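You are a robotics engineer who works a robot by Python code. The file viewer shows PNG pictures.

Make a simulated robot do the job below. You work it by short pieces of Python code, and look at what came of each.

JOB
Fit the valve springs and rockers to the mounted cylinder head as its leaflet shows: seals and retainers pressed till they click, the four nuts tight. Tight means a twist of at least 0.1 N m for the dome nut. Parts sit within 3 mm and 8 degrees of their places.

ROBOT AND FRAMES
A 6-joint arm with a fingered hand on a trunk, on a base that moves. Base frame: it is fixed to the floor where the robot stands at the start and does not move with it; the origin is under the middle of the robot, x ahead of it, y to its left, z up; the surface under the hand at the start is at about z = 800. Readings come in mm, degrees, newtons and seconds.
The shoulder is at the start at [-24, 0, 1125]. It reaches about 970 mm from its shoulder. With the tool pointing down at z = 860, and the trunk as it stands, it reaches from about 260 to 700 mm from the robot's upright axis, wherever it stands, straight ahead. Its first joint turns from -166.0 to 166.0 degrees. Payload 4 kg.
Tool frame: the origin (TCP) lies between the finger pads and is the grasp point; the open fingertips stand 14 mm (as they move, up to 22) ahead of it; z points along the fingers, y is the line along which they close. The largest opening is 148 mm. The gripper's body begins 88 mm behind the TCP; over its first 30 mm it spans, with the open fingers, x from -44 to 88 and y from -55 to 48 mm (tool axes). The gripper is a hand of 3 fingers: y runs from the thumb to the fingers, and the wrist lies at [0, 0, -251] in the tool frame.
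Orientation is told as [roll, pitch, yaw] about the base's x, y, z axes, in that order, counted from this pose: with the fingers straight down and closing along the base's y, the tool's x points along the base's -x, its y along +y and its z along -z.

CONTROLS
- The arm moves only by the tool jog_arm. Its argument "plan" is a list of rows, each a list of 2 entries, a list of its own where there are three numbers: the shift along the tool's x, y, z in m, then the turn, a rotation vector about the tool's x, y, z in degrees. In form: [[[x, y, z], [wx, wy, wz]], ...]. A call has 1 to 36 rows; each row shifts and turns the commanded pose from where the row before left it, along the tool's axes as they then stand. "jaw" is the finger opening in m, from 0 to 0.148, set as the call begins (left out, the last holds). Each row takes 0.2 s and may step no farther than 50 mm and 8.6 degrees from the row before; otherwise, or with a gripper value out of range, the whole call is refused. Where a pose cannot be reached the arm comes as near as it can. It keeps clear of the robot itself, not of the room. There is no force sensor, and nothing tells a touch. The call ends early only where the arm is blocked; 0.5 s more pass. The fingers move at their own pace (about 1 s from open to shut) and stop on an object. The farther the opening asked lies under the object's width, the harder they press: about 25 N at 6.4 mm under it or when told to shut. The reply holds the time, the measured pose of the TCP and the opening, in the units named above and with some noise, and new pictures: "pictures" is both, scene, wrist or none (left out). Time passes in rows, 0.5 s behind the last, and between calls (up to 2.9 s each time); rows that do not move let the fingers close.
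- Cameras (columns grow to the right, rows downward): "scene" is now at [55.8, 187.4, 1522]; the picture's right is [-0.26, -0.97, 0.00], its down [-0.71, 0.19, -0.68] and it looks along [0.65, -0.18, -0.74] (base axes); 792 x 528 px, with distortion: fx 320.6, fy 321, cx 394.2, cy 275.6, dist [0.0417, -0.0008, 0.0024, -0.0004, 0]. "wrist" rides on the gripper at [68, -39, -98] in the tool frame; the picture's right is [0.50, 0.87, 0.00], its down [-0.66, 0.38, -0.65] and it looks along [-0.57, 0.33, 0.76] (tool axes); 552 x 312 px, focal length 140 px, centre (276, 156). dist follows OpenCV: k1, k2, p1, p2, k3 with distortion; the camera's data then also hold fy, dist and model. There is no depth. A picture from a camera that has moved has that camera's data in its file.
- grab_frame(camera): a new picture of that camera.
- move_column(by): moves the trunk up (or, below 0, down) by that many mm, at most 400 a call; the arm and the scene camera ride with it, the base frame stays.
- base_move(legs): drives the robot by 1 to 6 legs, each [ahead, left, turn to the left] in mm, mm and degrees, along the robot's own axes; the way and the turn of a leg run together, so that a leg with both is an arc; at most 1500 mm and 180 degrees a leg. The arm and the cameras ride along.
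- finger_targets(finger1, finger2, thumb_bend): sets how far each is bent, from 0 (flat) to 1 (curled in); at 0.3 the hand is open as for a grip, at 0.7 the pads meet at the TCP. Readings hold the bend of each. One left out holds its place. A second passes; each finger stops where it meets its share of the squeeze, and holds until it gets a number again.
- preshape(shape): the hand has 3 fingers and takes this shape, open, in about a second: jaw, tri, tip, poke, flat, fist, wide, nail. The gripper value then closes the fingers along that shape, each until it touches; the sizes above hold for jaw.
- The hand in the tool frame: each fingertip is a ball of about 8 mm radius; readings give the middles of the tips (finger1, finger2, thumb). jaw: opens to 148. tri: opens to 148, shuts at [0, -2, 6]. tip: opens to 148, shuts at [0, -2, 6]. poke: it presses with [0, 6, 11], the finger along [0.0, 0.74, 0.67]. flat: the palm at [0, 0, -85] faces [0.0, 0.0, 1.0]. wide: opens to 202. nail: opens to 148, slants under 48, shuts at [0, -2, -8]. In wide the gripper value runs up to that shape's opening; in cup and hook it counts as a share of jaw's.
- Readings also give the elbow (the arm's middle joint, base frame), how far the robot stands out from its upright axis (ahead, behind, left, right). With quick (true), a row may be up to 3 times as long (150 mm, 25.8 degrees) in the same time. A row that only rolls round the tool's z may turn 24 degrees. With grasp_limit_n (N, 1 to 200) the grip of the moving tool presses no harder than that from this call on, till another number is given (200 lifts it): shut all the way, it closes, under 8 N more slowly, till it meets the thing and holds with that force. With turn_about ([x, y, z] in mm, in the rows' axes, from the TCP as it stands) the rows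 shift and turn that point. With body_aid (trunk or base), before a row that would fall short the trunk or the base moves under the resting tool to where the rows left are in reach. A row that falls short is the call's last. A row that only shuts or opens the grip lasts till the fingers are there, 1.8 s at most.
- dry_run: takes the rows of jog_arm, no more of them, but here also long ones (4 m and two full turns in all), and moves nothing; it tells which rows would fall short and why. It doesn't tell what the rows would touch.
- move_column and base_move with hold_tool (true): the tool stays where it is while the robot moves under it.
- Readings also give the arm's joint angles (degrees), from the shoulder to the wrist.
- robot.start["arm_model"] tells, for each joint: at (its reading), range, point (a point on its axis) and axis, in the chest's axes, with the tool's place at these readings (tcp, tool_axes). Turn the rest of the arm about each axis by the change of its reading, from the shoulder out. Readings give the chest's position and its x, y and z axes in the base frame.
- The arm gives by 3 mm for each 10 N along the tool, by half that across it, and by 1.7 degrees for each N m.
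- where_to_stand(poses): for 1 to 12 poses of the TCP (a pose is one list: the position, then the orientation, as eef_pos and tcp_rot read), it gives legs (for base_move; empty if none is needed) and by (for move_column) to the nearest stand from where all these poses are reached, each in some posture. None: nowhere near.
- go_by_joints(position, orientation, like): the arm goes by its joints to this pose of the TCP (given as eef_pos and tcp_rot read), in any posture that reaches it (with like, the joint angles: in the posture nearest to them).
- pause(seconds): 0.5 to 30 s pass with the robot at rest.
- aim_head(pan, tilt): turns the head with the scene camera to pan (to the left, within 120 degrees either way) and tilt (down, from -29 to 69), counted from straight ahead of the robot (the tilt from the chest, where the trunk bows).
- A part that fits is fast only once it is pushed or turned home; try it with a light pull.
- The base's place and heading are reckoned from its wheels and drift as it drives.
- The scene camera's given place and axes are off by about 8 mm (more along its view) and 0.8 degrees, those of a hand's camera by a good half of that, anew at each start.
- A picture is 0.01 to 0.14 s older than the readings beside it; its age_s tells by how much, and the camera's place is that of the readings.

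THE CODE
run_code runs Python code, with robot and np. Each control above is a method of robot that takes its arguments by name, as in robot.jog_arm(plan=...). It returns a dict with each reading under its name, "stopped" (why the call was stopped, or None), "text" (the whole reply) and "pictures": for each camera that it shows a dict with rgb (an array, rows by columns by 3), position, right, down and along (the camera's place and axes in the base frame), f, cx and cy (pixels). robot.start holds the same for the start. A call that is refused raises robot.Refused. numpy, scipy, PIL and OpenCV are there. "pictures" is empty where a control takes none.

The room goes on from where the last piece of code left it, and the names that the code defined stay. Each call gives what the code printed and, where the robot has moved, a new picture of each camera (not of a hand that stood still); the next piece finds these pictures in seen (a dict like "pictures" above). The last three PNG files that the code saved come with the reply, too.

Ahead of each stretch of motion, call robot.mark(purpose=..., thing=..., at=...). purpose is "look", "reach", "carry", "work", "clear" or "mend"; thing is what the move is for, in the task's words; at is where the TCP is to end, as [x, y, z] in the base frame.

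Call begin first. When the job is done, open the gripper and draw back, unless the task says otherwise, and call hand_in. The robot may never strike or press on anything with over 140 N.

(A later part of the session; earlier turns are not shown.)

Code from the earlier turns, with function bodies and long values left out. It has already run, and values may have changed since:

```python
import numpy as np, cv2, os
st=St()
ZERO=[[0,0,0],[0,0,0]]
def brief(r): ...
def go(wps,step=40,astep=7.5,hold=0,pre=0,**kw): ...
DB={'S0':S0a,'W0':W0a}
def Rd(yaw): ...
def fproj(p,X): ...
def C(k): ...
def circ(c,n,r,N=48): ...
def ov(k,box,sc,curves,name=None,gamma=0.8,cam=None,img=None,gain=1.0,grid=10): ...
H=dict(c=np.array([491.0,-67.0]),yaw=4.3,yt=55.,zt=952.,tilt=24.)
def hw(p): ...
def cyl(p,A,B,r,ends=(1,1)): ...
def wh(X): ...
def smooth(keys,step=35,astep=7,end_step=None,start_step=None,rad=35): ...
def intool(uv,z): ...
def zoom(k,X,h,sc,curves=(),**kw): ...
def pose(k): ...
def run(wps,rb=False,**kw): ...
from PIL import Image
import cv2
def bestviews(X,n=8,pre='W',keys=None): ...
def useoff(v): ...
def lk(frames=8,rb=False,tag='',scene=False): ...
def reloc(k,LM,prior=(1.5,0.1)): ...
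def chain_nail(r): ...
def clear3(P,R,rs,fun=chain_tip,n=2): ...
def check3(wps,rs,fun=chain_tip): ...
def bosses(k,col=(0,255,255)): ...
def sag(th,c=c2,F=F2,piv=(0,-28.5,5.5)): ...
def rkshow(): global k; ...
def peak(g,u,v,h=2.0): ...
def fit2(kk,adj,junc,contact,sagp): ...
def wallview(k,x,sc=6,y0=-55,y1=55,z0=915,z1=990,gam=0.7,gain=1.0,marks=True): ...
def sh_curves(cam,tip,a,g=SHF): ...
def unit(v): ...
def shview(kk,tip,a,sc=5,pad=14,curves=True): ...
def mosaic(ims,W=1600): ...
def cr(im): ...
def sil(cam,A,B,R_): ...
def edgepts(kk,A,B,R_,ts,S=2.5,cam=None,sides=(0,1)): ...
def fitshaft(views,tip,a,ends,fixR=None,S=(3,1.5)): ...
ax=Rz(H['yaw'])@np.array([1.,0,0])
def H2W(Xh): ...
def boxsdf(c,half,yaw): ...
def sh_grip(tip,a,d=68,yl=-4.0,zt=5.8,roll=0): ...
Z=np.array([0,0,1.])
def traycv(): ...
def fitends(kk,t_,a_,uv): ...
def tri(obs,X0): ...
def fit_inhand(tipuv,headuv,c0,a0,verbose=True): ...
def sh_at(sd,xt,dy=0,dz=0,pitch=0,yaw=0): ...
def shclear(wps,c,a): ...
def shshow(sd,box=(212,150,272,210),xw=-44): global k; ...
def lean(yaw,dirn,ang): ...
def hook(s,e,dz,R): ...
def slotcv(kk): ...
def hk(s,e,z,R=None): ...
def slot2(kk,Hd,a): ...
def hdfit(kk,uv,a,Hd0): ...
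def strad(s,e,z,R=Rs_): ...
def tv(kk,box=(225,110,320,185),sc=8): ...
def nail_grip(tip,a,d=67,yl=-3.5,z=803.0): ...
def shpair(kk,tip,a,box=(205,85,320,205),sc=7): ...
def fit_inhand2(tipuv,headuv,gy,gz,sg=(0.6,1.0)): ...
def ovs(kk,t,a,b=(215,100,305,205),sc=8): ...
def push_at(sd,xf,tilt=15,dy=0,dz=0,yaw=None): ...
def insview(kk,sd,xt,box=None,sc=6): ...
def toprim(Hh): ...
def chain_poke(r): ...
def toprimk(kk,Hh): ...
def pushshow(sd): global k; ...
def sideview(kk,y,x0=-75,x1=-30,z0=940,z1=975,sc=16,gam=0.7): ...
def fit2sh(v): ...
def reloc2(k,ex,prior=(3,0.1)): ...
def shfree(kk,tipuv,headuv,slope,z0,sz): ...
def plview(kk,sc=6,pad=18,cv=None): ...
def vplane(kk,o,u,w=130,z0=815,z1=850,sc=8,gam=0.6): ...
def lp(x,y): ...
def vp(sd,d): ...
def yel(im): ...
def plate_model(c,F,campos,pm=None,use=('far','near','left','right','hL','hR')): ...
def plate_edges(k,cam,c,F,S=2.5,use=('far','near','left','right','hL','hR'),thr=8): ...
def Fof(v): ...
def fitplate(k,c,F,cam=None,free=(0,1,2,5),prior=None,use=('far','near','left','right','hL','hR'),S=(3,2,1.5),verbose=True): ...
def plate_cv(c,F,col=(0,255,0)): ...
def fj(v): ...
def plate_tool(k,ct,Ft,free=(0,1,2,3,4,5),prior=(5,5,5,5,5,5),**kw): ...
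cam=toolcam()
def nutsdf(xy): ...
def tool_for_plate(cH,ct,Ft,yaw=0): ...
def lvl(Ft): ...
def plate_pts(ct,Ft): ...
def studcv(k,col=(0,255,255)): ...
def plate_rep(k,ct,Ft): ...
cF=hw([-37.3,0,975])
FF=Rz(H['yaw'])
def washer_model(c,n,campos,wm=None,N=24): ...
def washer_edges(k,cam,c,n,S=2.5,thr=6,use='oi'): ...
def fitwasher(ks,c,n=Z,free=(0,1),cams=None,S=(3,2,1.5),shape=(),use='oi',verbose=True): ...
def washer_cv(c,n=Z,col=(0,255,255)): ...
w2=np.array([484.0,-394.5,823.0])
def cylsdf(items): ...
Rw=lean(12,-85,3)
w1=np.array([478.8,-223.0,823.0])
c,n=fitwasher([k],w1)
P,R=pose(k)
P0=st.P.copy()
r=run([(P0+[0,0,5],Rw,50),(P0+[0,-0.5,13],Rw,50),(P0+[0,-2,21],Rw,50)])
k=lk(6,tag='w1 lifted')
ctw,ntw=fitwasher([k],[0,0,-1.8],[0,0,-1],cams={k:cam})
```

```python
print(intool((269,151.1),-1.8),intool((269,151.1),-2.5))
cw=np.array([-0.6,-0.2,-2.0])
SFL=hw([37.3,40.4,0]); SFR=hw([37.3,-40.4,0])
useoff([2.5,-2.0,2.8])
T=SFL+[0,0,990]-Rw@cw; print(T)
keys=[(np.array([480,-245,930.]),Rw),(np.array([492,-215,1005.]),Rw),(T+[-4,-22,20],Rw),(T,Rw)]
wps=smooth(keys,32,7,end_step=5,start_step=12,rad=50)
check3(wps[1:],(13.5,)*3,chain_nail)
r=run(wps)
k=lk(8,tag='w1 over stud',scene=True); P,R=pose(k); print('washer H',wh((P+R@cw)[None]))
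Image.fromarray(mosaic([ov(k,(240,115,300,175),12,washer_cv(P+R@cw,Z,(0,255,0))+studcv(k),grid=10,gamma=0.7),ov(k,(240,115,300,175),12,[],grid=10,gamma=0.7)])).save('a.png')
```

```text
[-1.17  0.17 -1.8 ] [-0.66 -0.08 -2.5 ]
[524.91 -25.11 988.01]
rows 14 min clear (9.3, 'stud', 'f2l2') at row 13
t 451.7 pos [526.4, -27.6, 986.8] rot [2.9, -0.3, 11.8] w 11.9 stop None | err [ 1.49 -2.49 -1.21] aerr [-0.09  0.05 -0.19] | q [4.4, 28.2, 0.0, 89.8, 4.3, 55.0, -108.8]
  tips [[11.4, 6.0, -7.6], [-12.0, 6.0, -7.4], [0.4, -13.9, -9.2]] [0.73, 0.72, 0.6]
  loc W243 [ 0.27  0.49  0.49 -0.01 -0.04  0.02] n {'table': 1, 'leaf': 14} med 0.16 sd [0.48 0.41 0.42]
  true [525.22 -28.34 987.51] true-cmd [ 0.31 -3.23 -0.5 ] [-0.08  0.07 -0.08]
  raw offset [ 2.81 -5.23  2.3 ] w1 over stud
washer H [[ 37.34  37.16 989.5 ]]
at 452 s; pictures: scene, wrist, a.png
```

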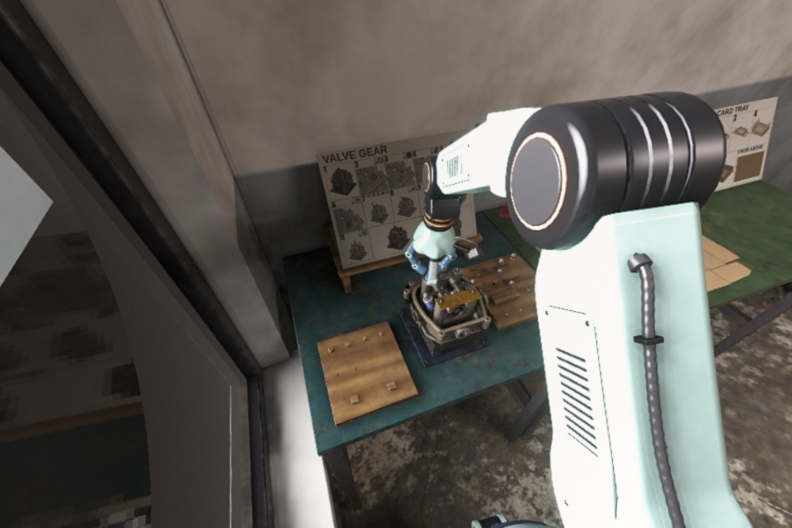

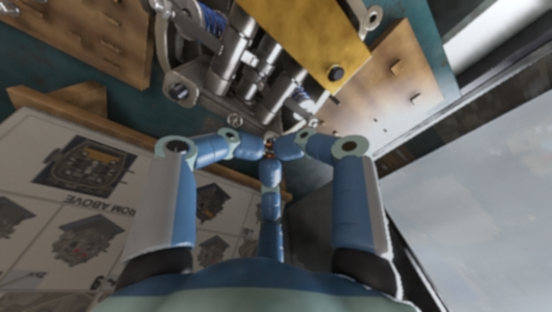

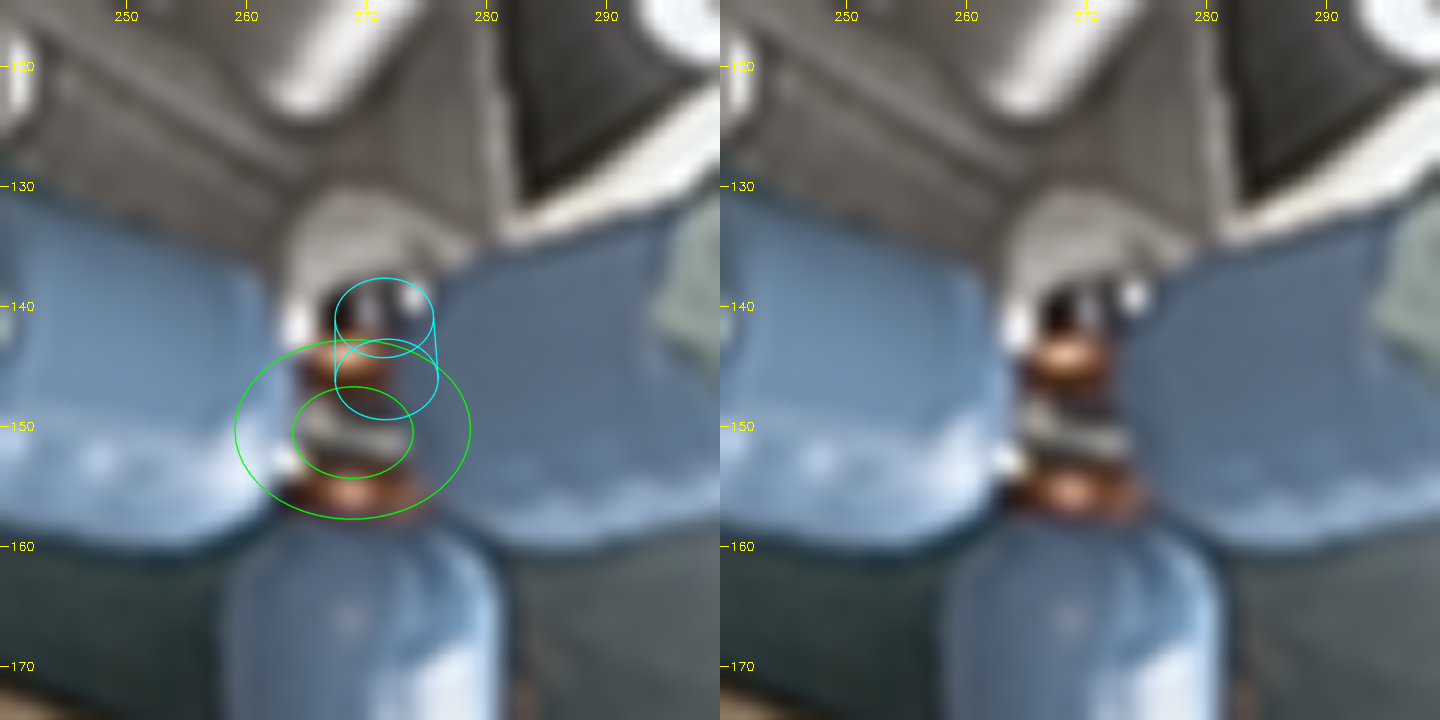

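```python
Image.fromarray(ov(k,(145,0,385,180),6.5,plate_cv(cF+0.3*ax,FF)+studcv(k)+bosses(k,(255,0,255))[:-4],grid=10,gamma=0.7)).save('a.png')
```

```text
at 452 s; pictures: a.png
```

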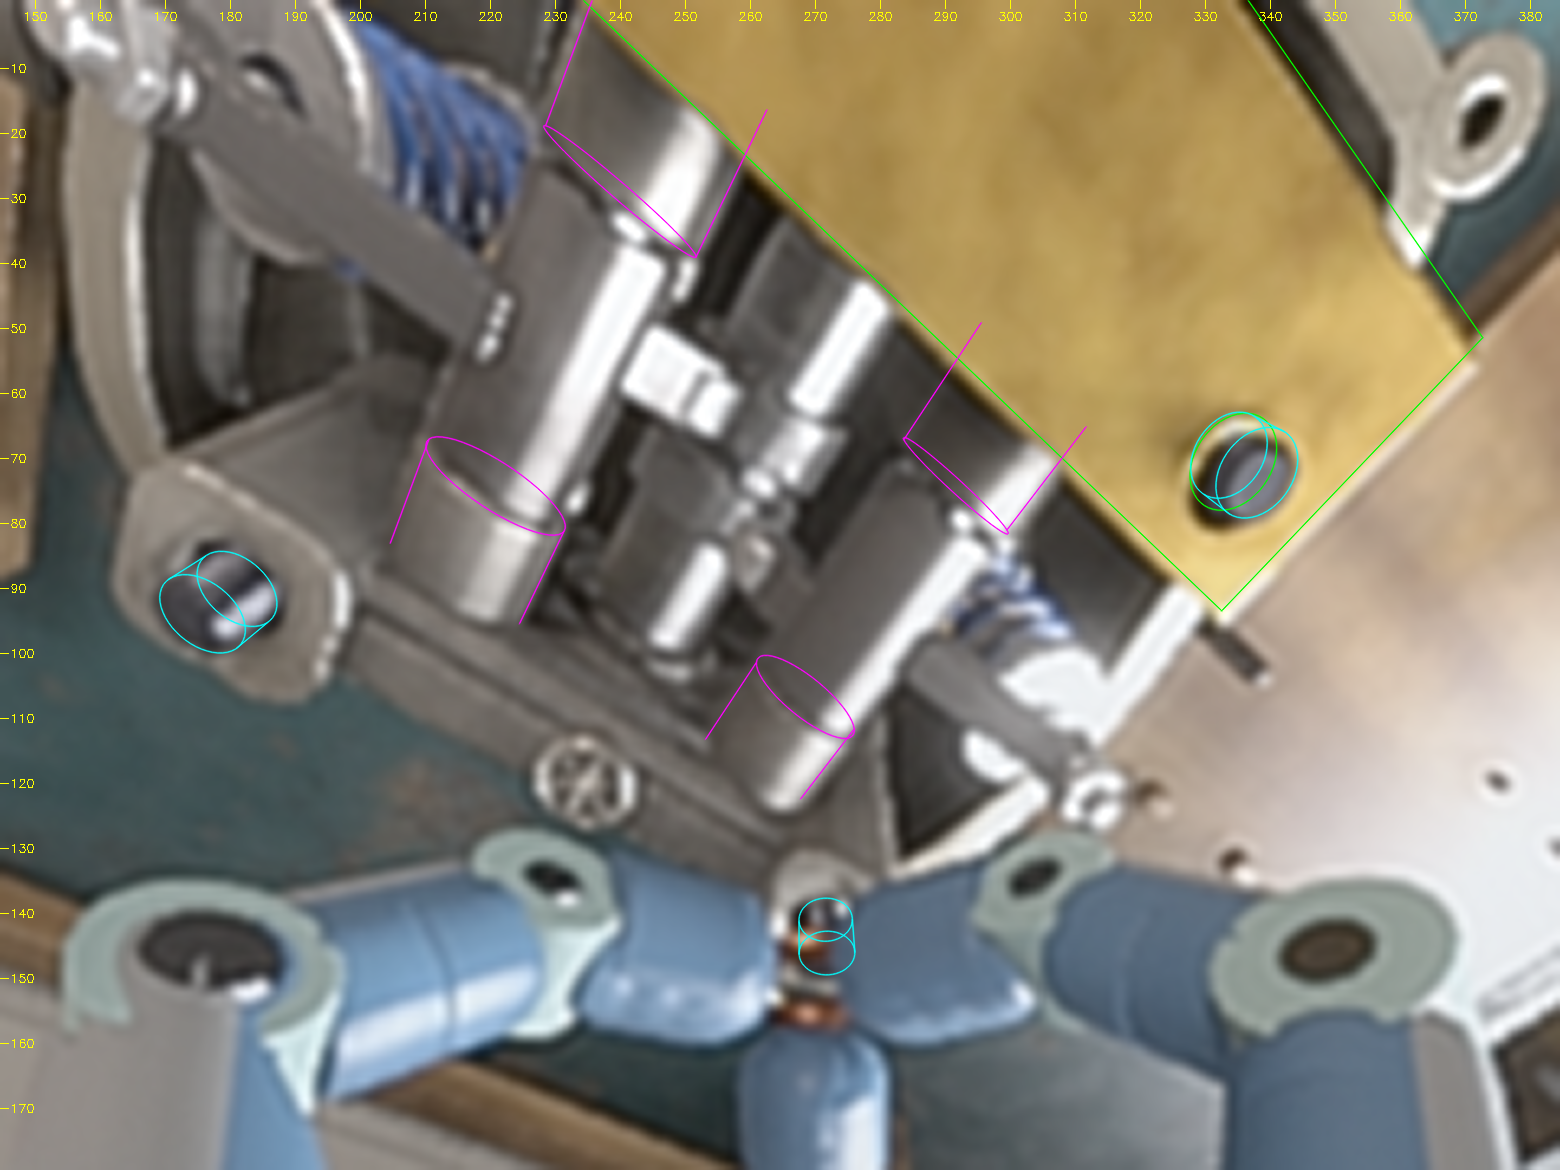

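```python
ims=[zoom(k,hw([-37.3,40.4,979]),14,18,[],grid=5),zoom(k,hw([37.3,-40.4,979]),14,18,[],grid=5),zoom(k,hw([37.3,40.4,979]),14,18,[],grid=5)]
ims+=[zoom(k,hw([-37.3,40.4,979]),14,18,studcv(k),grid=5),zoom(k,hw([37.3,-40.4,979]),14,18,studcv(k),grid=5),zoom(k,hw([37.3,40.4,979]),14,18,studcv(k),grid=5)]
Image.fromarray(mosaic(ims,1520)).save('a.png')
ims=[]
for sy in(1,-1):
    X=hw([37.3,sy*40.4,978]); bv=bestviews(X,400); sel=[];dirs=[]
    for b in bv:
        d=unit(C(b[1])['position']-X)
        if all(d@q<0.96 for q in dirs) and b[0]<150: sel.append(b); dirs.append(d)
    for b in sel[:10]:
        a=zoom(b[1],X,15,10,studcv(b[1])); cv2.putText(a,b[1],(200,290),0,0.6,(0,255,0),2); ims.append(a)
Image.fromarray(mosaic(ims,1500)).save('b.png')
```

```text
at 452 s; pictures: a.png, b.png
```

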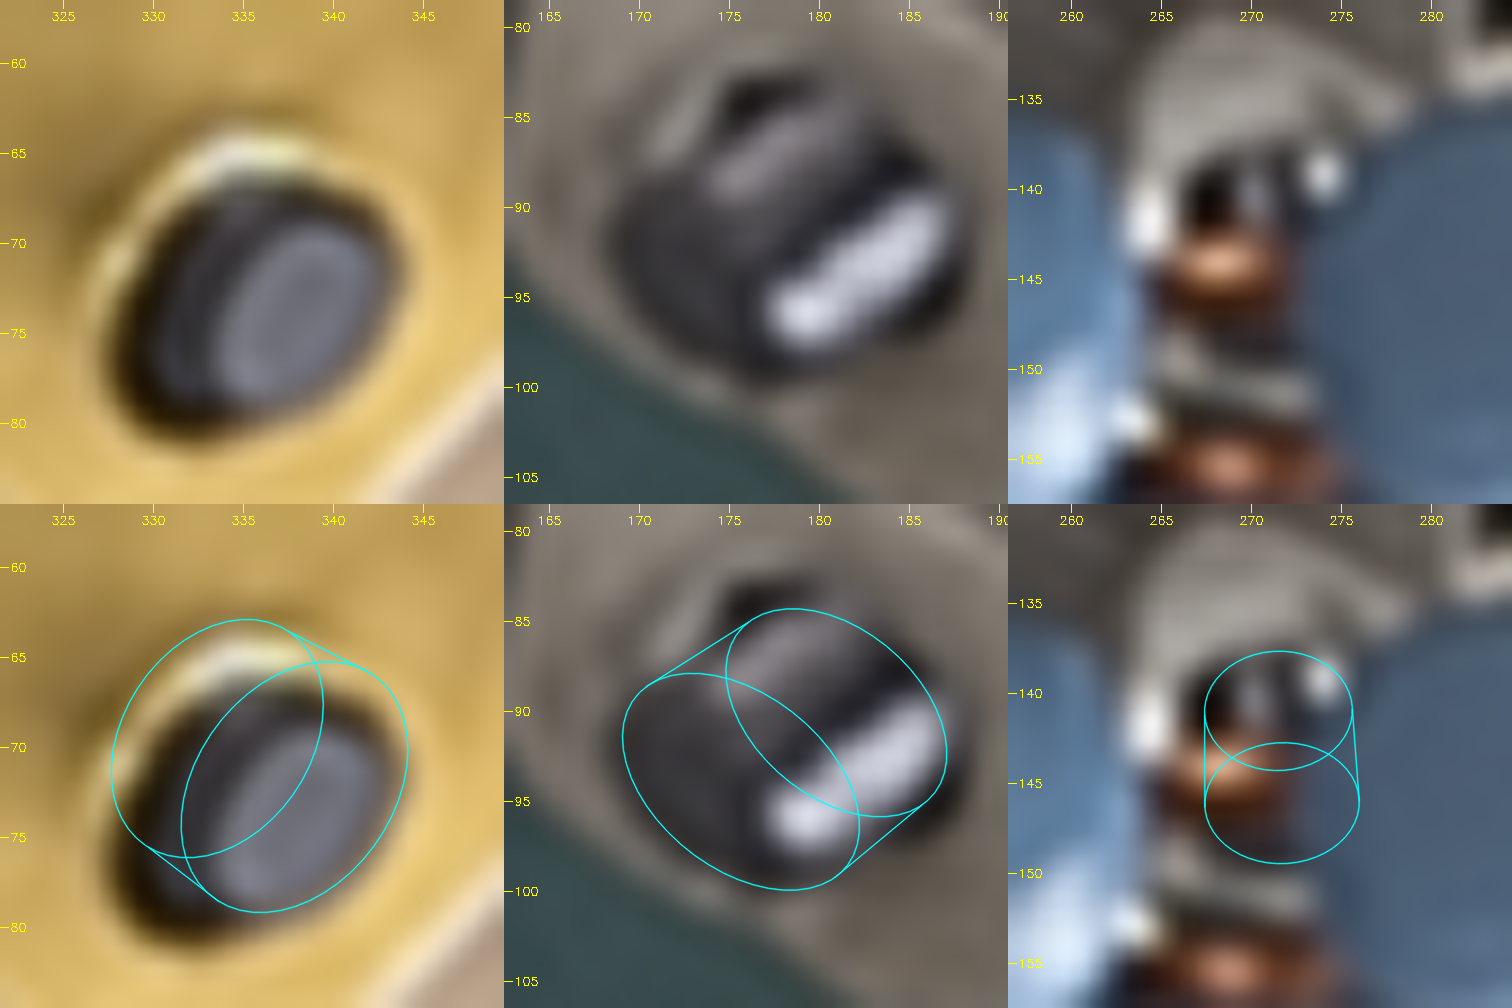

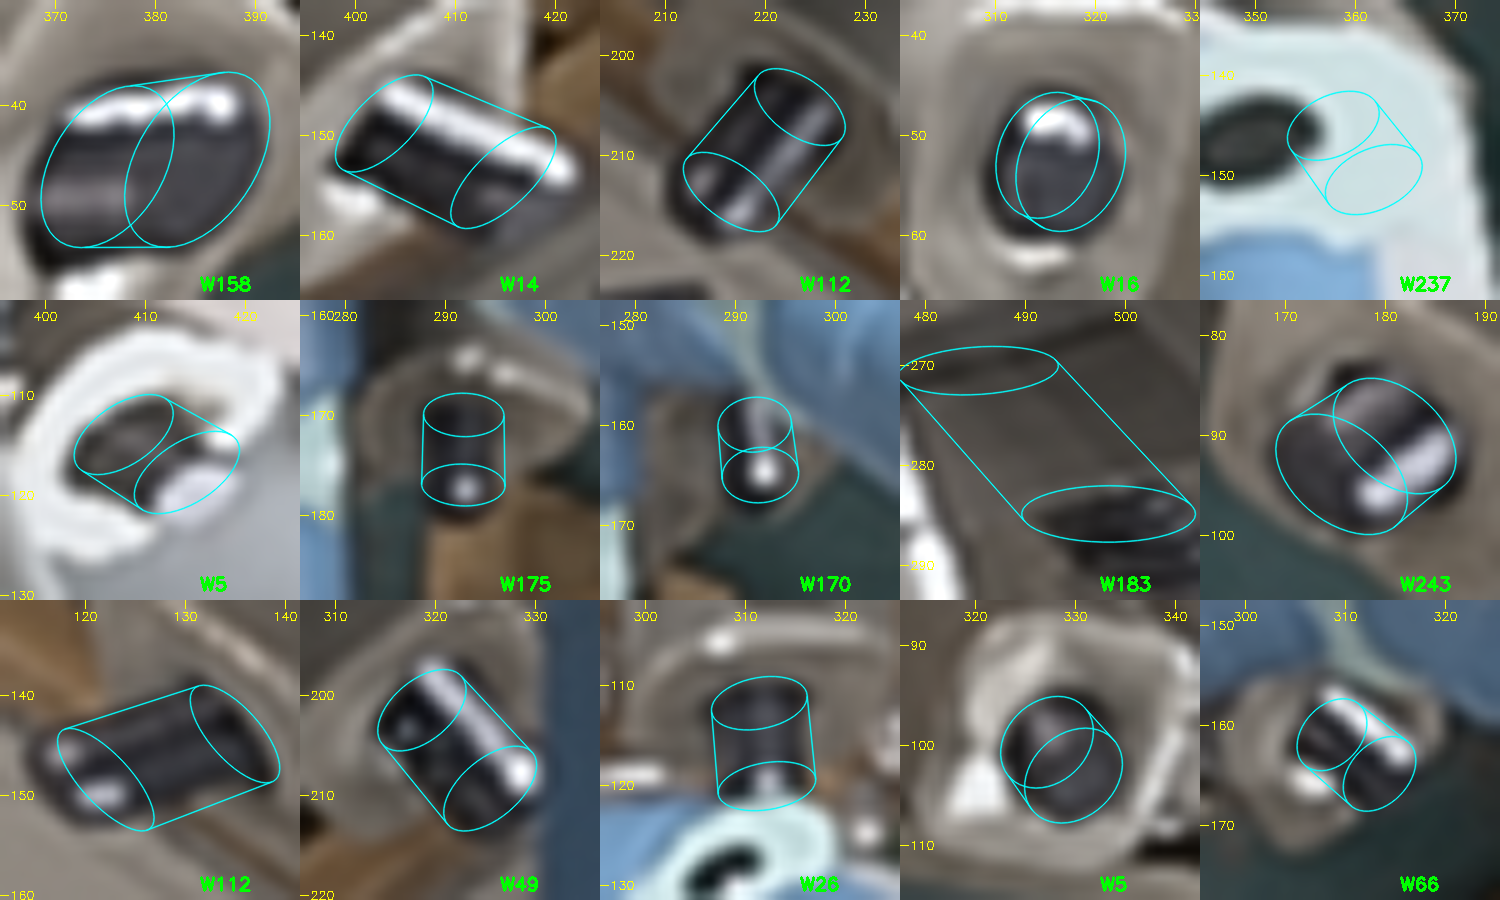

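```python
H['zstud']=982.5
def studcv(k,col=(0,255,255)):
    out=[]
    for sx in(-1,1):
        for sy in(-1,1):
            out+=[(x,col) for x in cyl(C(k),hw([sx*H['sx'],sy*H['sy'],973]),hw([sx*H['sx'],sy*H['sy'],981.5]),4,ends=(1,0))]+[(circ(hw([sx*H['sx'],sy*H['sy'],982.5]),Z,3.1),col)]
    return out
P,R=reloc2(k,[(hw([-37.3,40.4,982.5]),(337.7,73.9)),(hw([37.3,-40.4,982.5]),(174.5,94.3))],prior=(1.2,0.1))
print('washer H',wh((P+R@cw)[None]),fproj(C(k),hw([37.3,40.4,973])))
Image.fromarray(mosaic([zoom(k,hw([sx*37.3,sy*40.4,979]),14,18,studcv(k),grid=5) for sx,sy in((-1,1),(1,-1),(1,1))],1520)).save('a.png')
```

```text
loc W243 [-0.26  0.46  0.71  0.   -0.04  0.06] n {'table': 1, 'x': 2, 'leaf': 14} med 0.2 sd [0.26 0.29 0.38]
  true [524.67 -28.32 987.74] raw [ 2.26 -5.21  2.53] res [[0.1, -0.2], [0.1, 1.0]]
washer H [[ 36.79  37.22 989.73]] [[271.15 141.26]]
at 452 s; pictures: a.png
```

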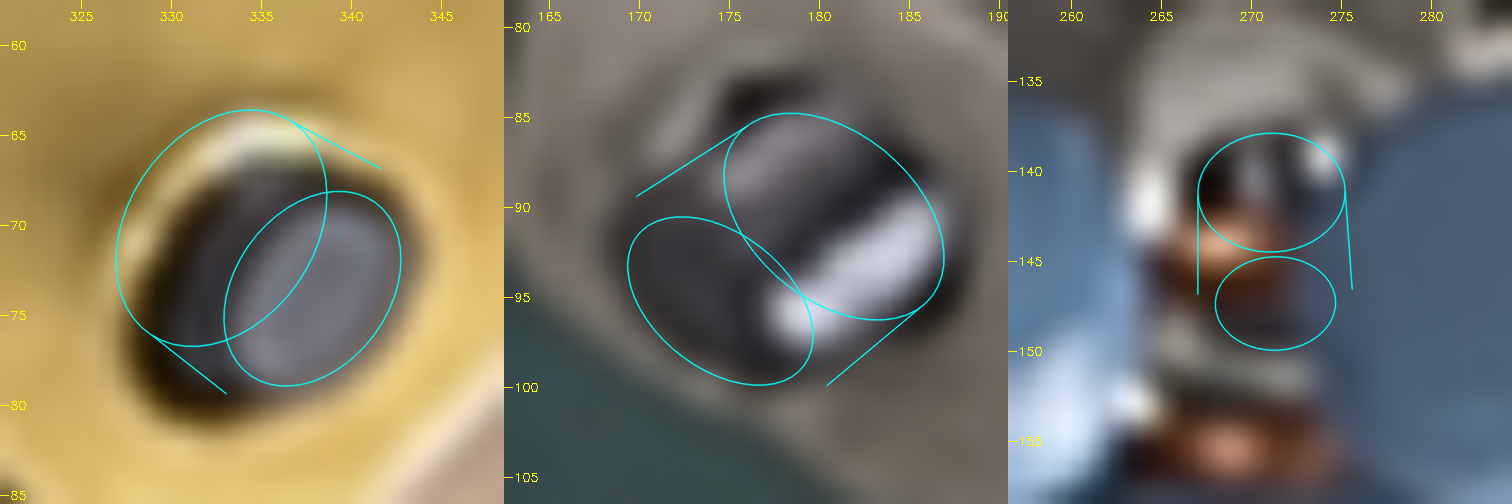

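```python
useoff([2.26,-5.21,2.53])
T=SFL+[0,0,985.7]-Rw@cw
r=run([(T+[0,0,2],Rw,50),(T,Rw,50)])
k=lk(8,tag='w1 near stud'); 
LMH=[('W243',hw([-37.3,40.4,980]),8),('W243',hw([37.3,-40.4,976]),9),('W243',hw([38,0,972]),7),('W243',hw([-28,48,975]),6),('W243',hw([3,-10,958]),9),('W243',hw([16,22.8,962]),8)]
P,R=reloc(k,LMH); print('washer H',wh((P+R@cw)[None]))
Image.fromarray(mosaic([ov(k,(250,130,290,170),18,washer_cv(P+R@cw,Z,(0,255,0))+studcv(k),grid=5,gamma=0.7),ov(k,(250,130,290,170),18,[],grid=5,gamma=0.7)]+[zoom(k,hw([sx*37.3,sy*40.4,979]),14,18,studcv(k),grid=5) for sx,sy in((-1,1),(1,-1))])).save('a.png')
```

```text
t 452.4 pos [525.0, -25.9, 982.5] rot [3.1, -0.4, 11.8] w 11.9 stop None | err [ 0.09 -0.79 -1.21] aerr [ 0.13 -0.01 -0.19] | q [4.1, 28.4, 0.0, 90.2, 4.3, 54.4, -108.5]
  tips [[11.4, 6.0, -7.6], [-12.0, 6.0, -7.4], [0.4, -15.0, -9.1]] [0.73, 0.72, 0.6]
  loc W244 [ 0.02  1.67  0.92  0.02 -0.04  0.06] n {'leaf': 13} med 0.11 sd [0.49 0.44 0.43]
  true [525.56 -25.09 983.39] true-cmd [ 0.65  0.02 -0.32] [ 0.    0.   -0.05]
  raw offset [ 2.91 -5.19  2.21] w1 near stud
  loc W244 [-0.67  2.06  1.12  0.   -0.05  0.04] n {'x': 4, 'leaf': 13} med 0.17 sd [0.15 0.2  0.27]
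  true [524.91 -24.75 983.58] true-cmd [ 0.    0.36 -0.13] raw [ 2.26 -4.85  2.4 ]
washer H [[ 37.33  40.75 985.57]]
at 452 s; pictures: scene, wrist, a.png
```

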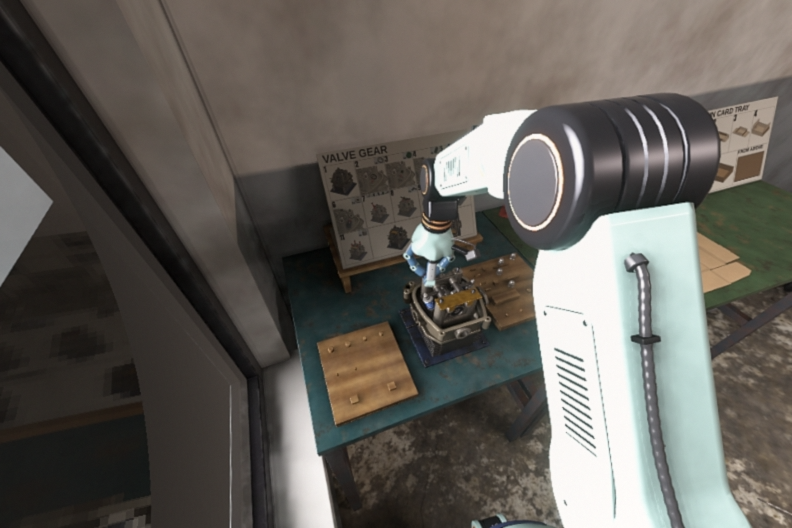

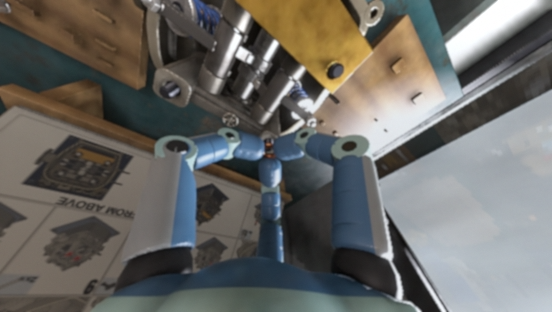

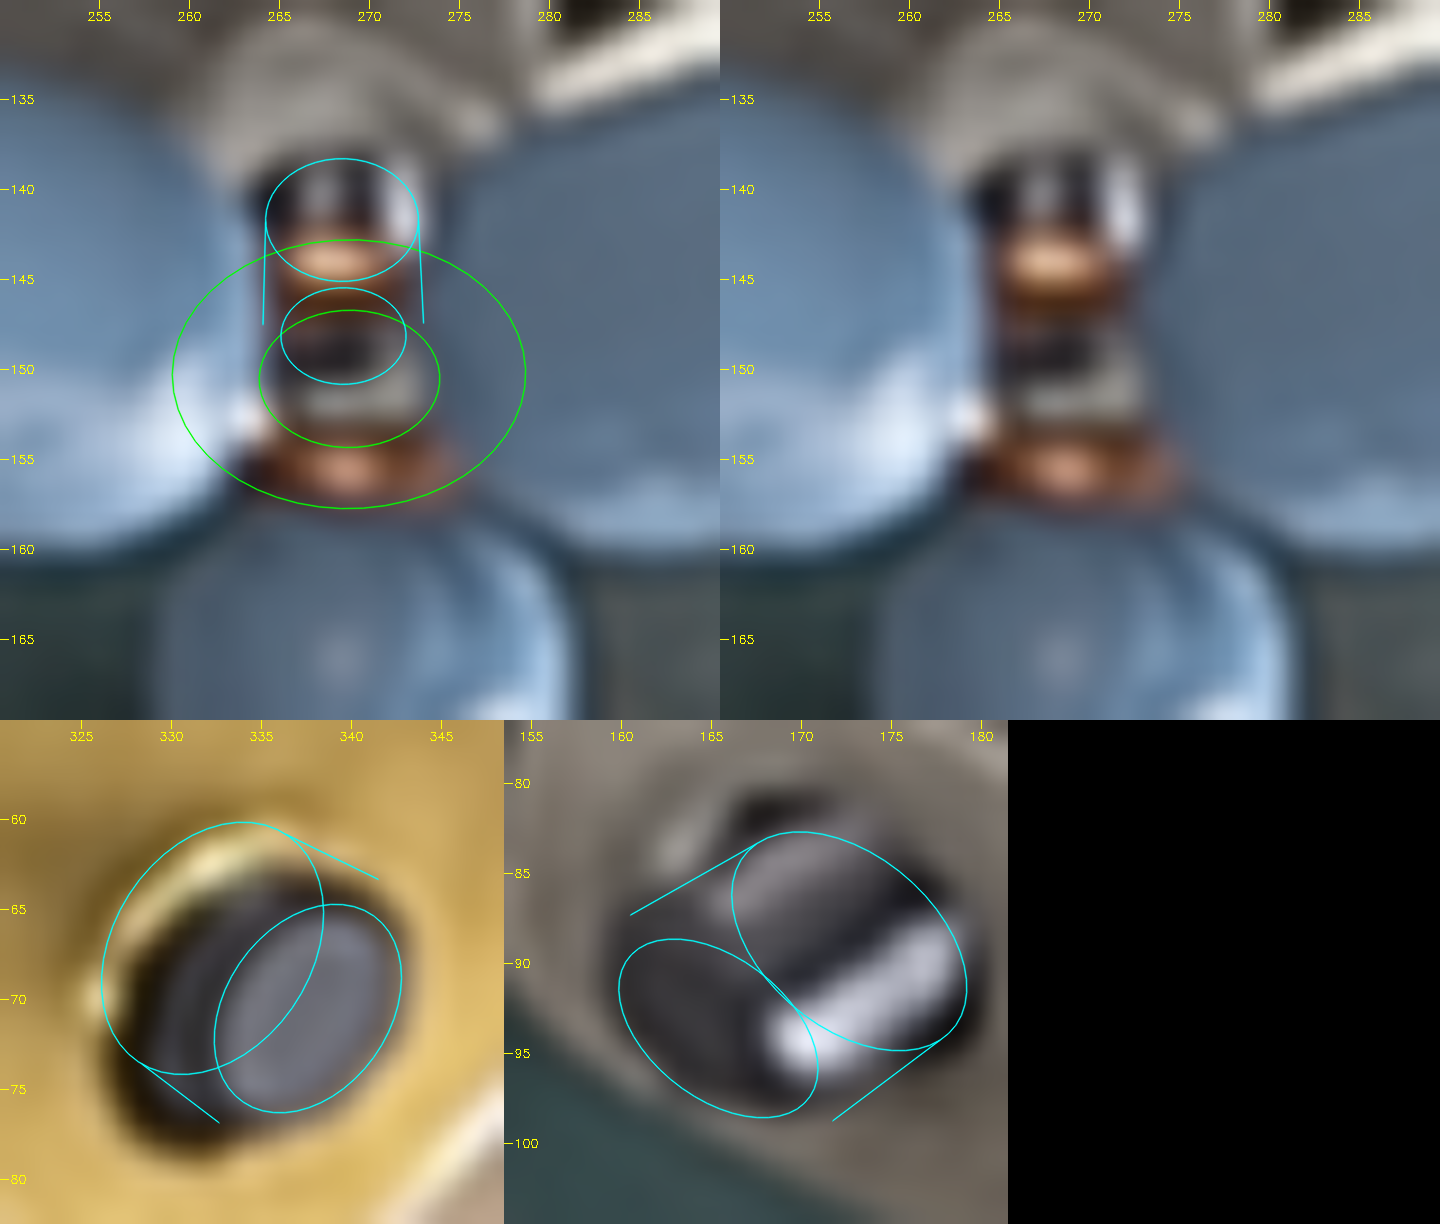

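```python
P0=st.P.copy()
r=run([(P0+[0,-0.4,-1.5],Rw,50),(P0+[0,-0.4,-3.2],Rw,50),(P0+[0,-0.4,-5.5],Rw,50)])
k=lk(6,tag='w1 on stud'); P,R=reloc(k,LMH); print('washer H',wh((P+R@cw)[None]))
Image.fromarray(mosaic([ov(k,(250,130,290,170),18,washer_cv(P+R@cw,Z,(0,255,0))+studcv(k),grid=5,gamma=0.7),ov(k,(250,130,290,170),18,[],grid=5,gamma=0.7)])).save('a.png')
```

```text
t 453.2 pos [525.1, -24.5, 978.0] rot [3.1, -0.4, 11.8] w 11.9 stop None | err [ 0.19  1.01 -0.21] aerr [ 0.13 -0.01 -0.19] | q [4.1, 28.7, 0.0, 90.6, 4.4, 53.6, -108.6]
  tips [[11.4, 6.0, -7.6], [-12.0, 6.0, -7.4], [0.6, -15.0, -7.7]] [0.73, 0.72, 0.6]
  loc W245 [ 0.36 -0.21  0.12  0.02 -0.01 -0.02] n {'leaf': 11} med 0.13 sd [0.52 0.45 0.43]
  true [524.6  -25.45 977.71] true-cmd [-0.3   0.06 -0.5 ] [-0.09 -0.11 -0.07]
  raw offset [ 1.96 -5.15  2.03] w1 on stud
  loc W245 [ 0.11  0.04  0.63  0.04  0.04 -0.05] n {'x': 4, 'leaf': 11} med 0.14 sd [0.15 0.19 0.24]
  true [524.29 -25.19 978.18] true-cmd [-0.62  0.32 -0.03] raw [ 1.64 -4.89  2.5 ]
washer H [[ 36.68  40.37 980.17]]
at 453 s; pictures: scene, wrist, a.png
```

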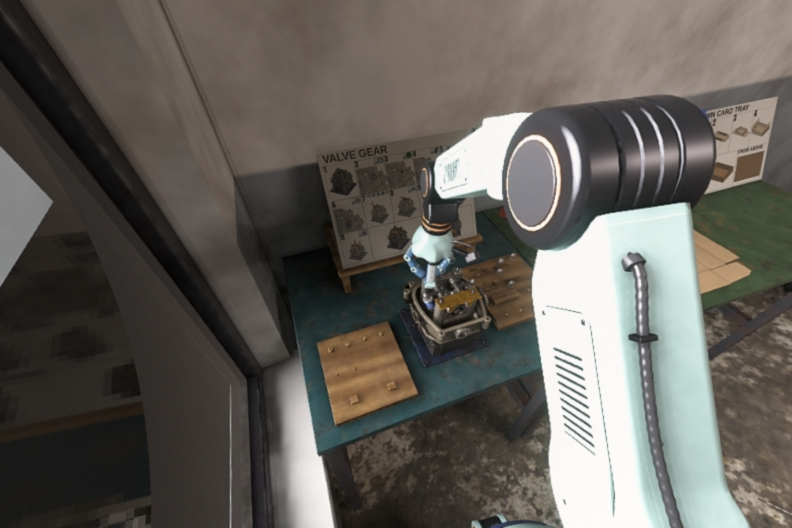

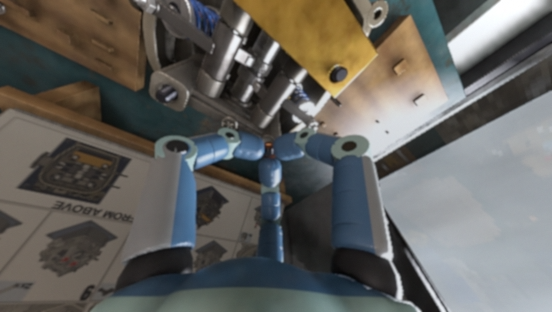

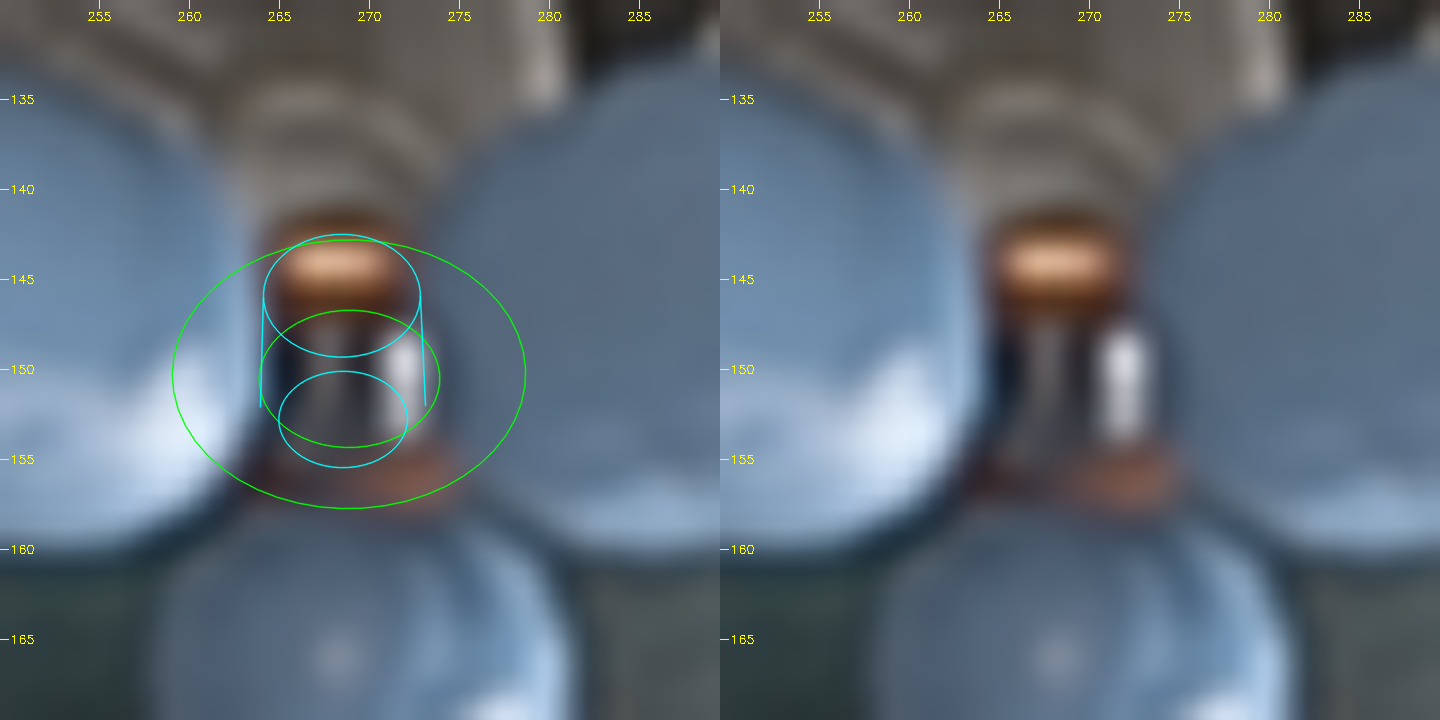

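```python
P0=st.P.copy()
r=run([(P0+[0.2,0,-1.8],Rw,50),(P0+[0.3,0,-3.5],Rw,50)])
robot.mark(purpose='clear',thing='copper washer 1',at=list(st.P+[0,-8,32]))
P0=st.P.copy()
r=go([(P0+[0,0,5],Rw,50),(P0+[0,0,16],Rw,50),(P0+[0,-8,32],Rw,50)],50,8.5,pre=1,jaw=0.025,grasp_limit_n=200); print(r['fingertips'])
k=lk(6,tag='w1 released',scene=True); P,R=reloc(k,LMH)
Image.fromarray(mosaic([zoom(k,hw([37.3,40.4,976]),22,16,washer_cv(hw([37.3,40.4,975]),Z,(0,255,0))+studcv(k),grid=5,gamma=0.7),zoom(k,hw([37.3,40.4,976]),22,16,[],grid=5,gamma=0.7)])).save('a.png')
```

```text
t 453.8 pos [525.3, -24.4, 973.1] rot [3.1, -0.4, 11.8] w 12.0 stop None | err [ 0.09  1.11 -1.61] aerr [ 0.13 -0.01 -0.19] | q [4.1, 29.1, 0.0, 90.5, 4.4, 53.4, -108.5]
  tips [[11.0, 5.2, -8.1], [-12.0, 6.0, -7.4], [0.6, -15.0, -7.7]] [0.73, 0.72, 0.59]
t 455.7 pos [525.7, -33.2, 1004.7] rot [3.1, -0.4, 11.8] w 25.9 stop None | err [ 0.49  0.31 -2.01] aerr [ 0.13 -0.01 -0.19] | q [4.9, 26.7, 0.0, 88.8, 4.3, 57.4, -109.1]
[[18.0, 9.4, -7.9], [-18.1, 10.1, -8.1], [-0.4, -19.3, -8.6]]
  loc W246 [-0.42  0.26  0.26  0.05 -0.02  0.08] n {'rim': 1, 'table': 2, 'leaf': 20} med 0.21 sd [0.33 0.29 0.31]
  true [ 525.08  -32.21 1007.06] true-cmd [-0.12  1.3   0.35] [ 0.   -0.03 -0.06]
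  raw offset [ 2.14 -3.91  2.88] w1 released
  loc W246 [-0.57  0.14  0.24  0.06 -0.03  0.1 ] n {'rim': 1, 'table': 2, 'x': 4, 'leaf': 20} med 0.21 sd [0.23 0.21 0.28]
  true [ 524.94  -32.29 1007.07] true-cmd [-0.26  1.22  0.36] raw [ 2.   -3.99  2.89]
at 456 s; pictures: scene, wrist, a.png
```

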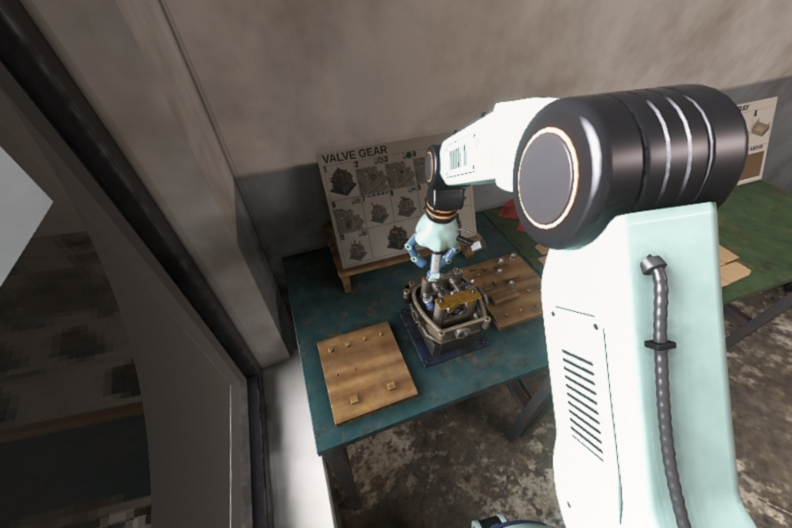

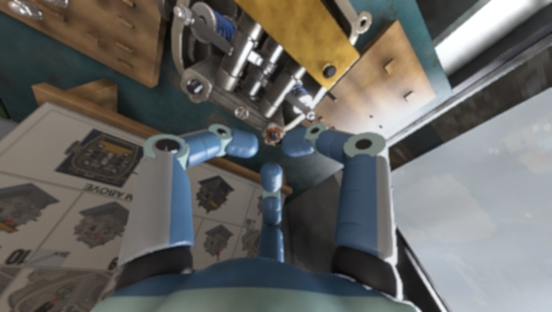

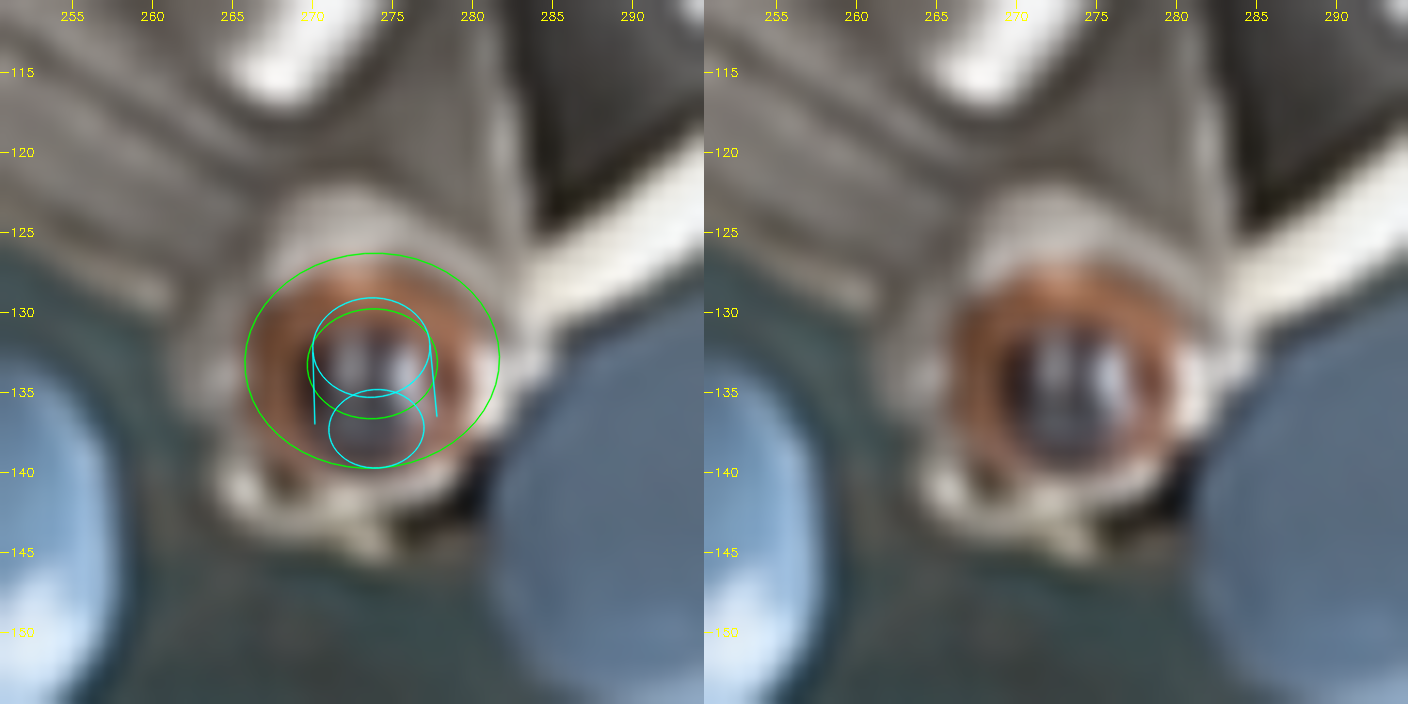

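```python
Rw2=Rd(6)
useoff([2.5,-2.8,3.3])
A=np.r_[w2[:2],838]
keys=[(np.array([508,-170,1008.]),None),(A+[0,10,75],Rw2),(A,Rw2)]
wps=smooth(keys,42,8,end_step=8,start_step=20,rad=70)
check3(wps,(20.5,)*3,chain_nail); print(clear3(np.r_[w2[:2],821.5],Rw2,(20,)*3,chain_nail,3))
robot.mark(purpose='reach',thing='copper washer 2',at=[484,-394.5,821])
run(wps)
k=lk(8,tag='over w2')
c,n=fitwasher([k],w2,S=(4,3,2,1.5)); P,R=pose(k); print('washer - TCP',c-P)
Image.fromarray(ov(k,(200,80,360,220),6,washer_cv(c),grid=10)).save('a.png')
```

```text
rows 13 min clear (16.8, 'rtray', 'f1l2') at row 12
[(0.4, 'traybox', 'f0l2'), (7.1, 'rtray', 'f1l2'), (9.6, 'blkB', 'f1l2')]
t 458.7 pos [484.4, -394.7, 835.9] rot [0.0, -0.2, 6.1] w 25.9 stop None | err [ 0.4 -0.2 -2.1] aerr [ 0.02 -0.2   0.1 ] | q [37.9, 55.7, 0.0, 66.3, 6.1, 52.0, -137.4]
  tips [[18.0, 9.4, -7.9], [-18.1, 10.1, -8.1], [-0.4, -19.3, -8.6]] [0.69, 0.69, 0.56]
  loc W247 [-0.21  1.22 -0.49  0.02  0.   -0.01] n {'table': 24} med 0.83 sd [0.22 0.27 0.48]
  true [ 483.28 -393.32  836.51] true-cmd [-0.72  1.18 -1.49] [-0.06 -0.3   0.13]
  raw offset [ 1.78 -1.62  1.81] over w2
['W247'] [ 483.75 -394.45  823.  ] n [0. 0. 1.] {} N 43 mad 0.33
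washer - TCP [  0.46  -1.13 -13.51]
at 459 s; pictures: scene, wrist, a.png
```

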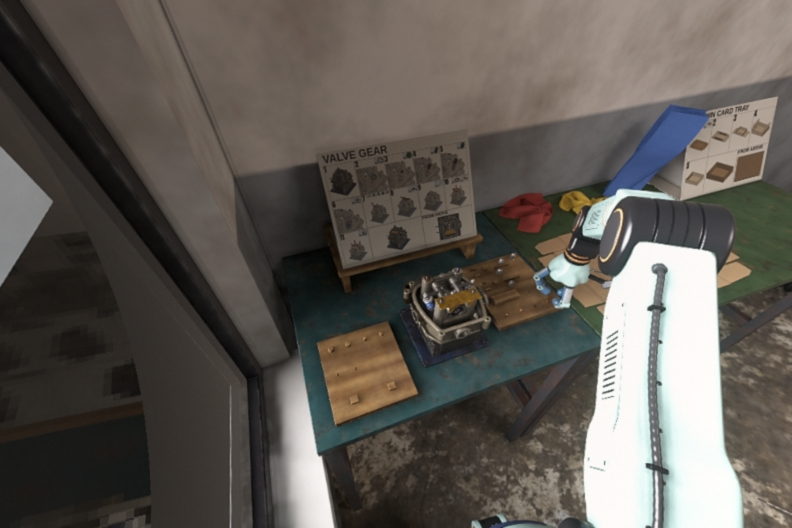

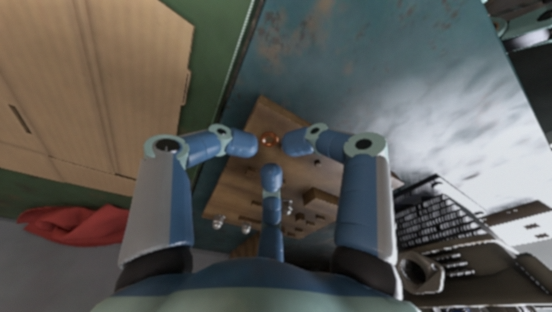

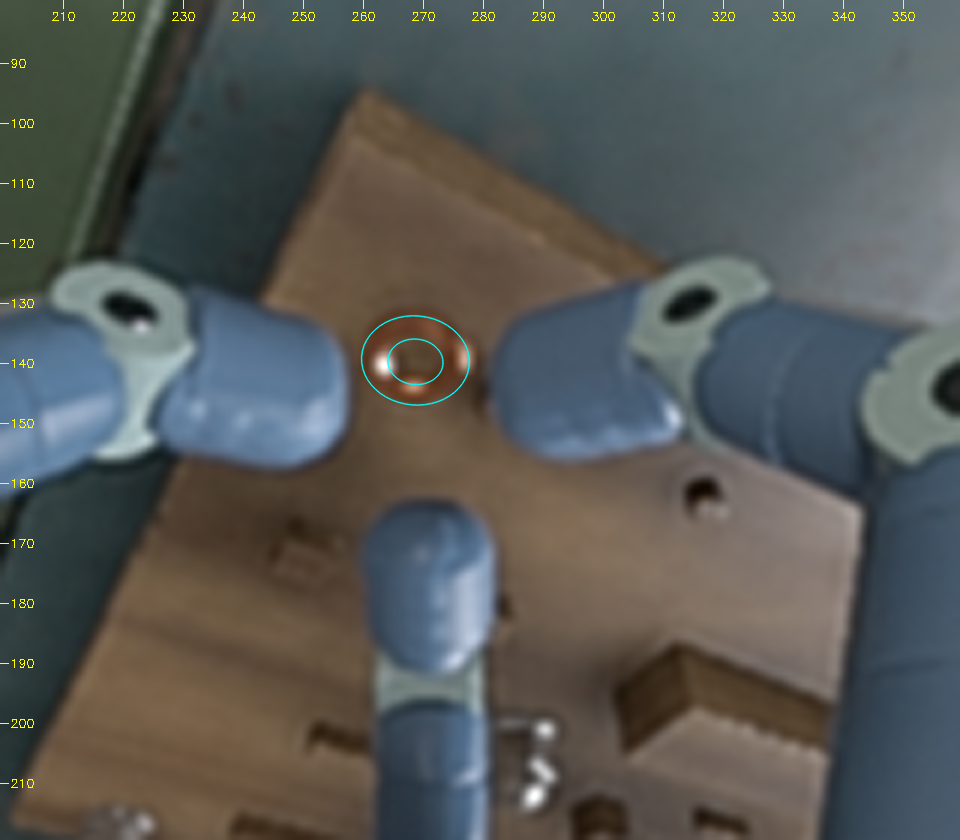

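```python
useoff([1.78,-1.62,2.1]); w2=np.array([483.8,-394.5,823.])
run([(np.r_[w2[:2],829],Rw2,50),(np.r_[w2[:2],823.5],Rw2,50),(np.r_[w2[:2],820.4],Rw2,50)])
k=lk(4,tag='at w2'); c,n=fitwasher([k],w2); P,R=pose(k); print('washer - TCP',c-P)
if np.linalg.norm((c-P)[:2])<2.5 and P[2]<821.9:
    r=robot.jog_arm(plan=[ZERO],jaw=0.0,grasp_limit_n=5); st.last=r; brief(r); print(r['fingertips'],r['bend'])
    k=lk(4,tag='w2 pinched')
Image.fromarray(ov(k,(220,105,330,195),9,[],grid=10,gamma=0.6)).save('a.png')
```

```text
t 459.6 pos [484.2, -398.2, 819.9] rot [0.0, -0.2, 6.1] w 25.9 stop None | err [ 0.4 -3.7 -0.5] aerr [ 0.02 -0.2   0.1 ] | q [37.9, 57.8, 0.0, 64.8, 6.1, 51.4, -137.5]
  tips [[18.0, 9.4, -7.9], [-18.1, 10.1, -8.1], [-0.4, -19.3, -8.6]] [0.69, 0.69, 0.56]
  loc W248 [-0.23  1.68  0.18  0.01 -0.   -0.01] n {'table': 15} med 0.92 sd [0.21 0.24 0.42]
  true [ 484.68 -396.54  821.01] true-cmd [ 0.88 -2.04  0.61] [ 0.03 -0.17  0.09]
  raw offset [ 2.66 -3.66  2.71] at w2
['W248'] [ 483.96 -394.75  823.  ] n [0. 0. 1.] {} N 45 mad 0.24
washer - TCP [-0.72  1.79  1.99]
t 461.1 pos [484.2, -398.3, 820.1] rot [-0.1, -0.2, 6.1] w 11.2 stop None | err [ 0.4 -3.8 -0.3] aerr [-0.08 -0.21  0.1 ] | q [37.9, 57.7, 0.0, 64.9, 6.1, 51.4, -137.5]
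[[11.2, 5.5, -7.7], [-11.7, 6.4, -8.5], [-0.3, -13.9, -7.4]] [0.72, 0.72, 0.6]
  loc W249 [-0.35  1.76 -0.49  0.01 -0.   -0.01] n {'table': 15} med 1.01 sd [0.2  0.24 0.42]
  true [ 484.6  -396.53  820.54] true-cmd [ 0.8  -2.03  0.14] [-0.01 -0.2   0.09]
  raw offset [ 2.58 -3.65  2.24] w2 pinched
at 461 s; pictures: scene, wrist, a.png
```

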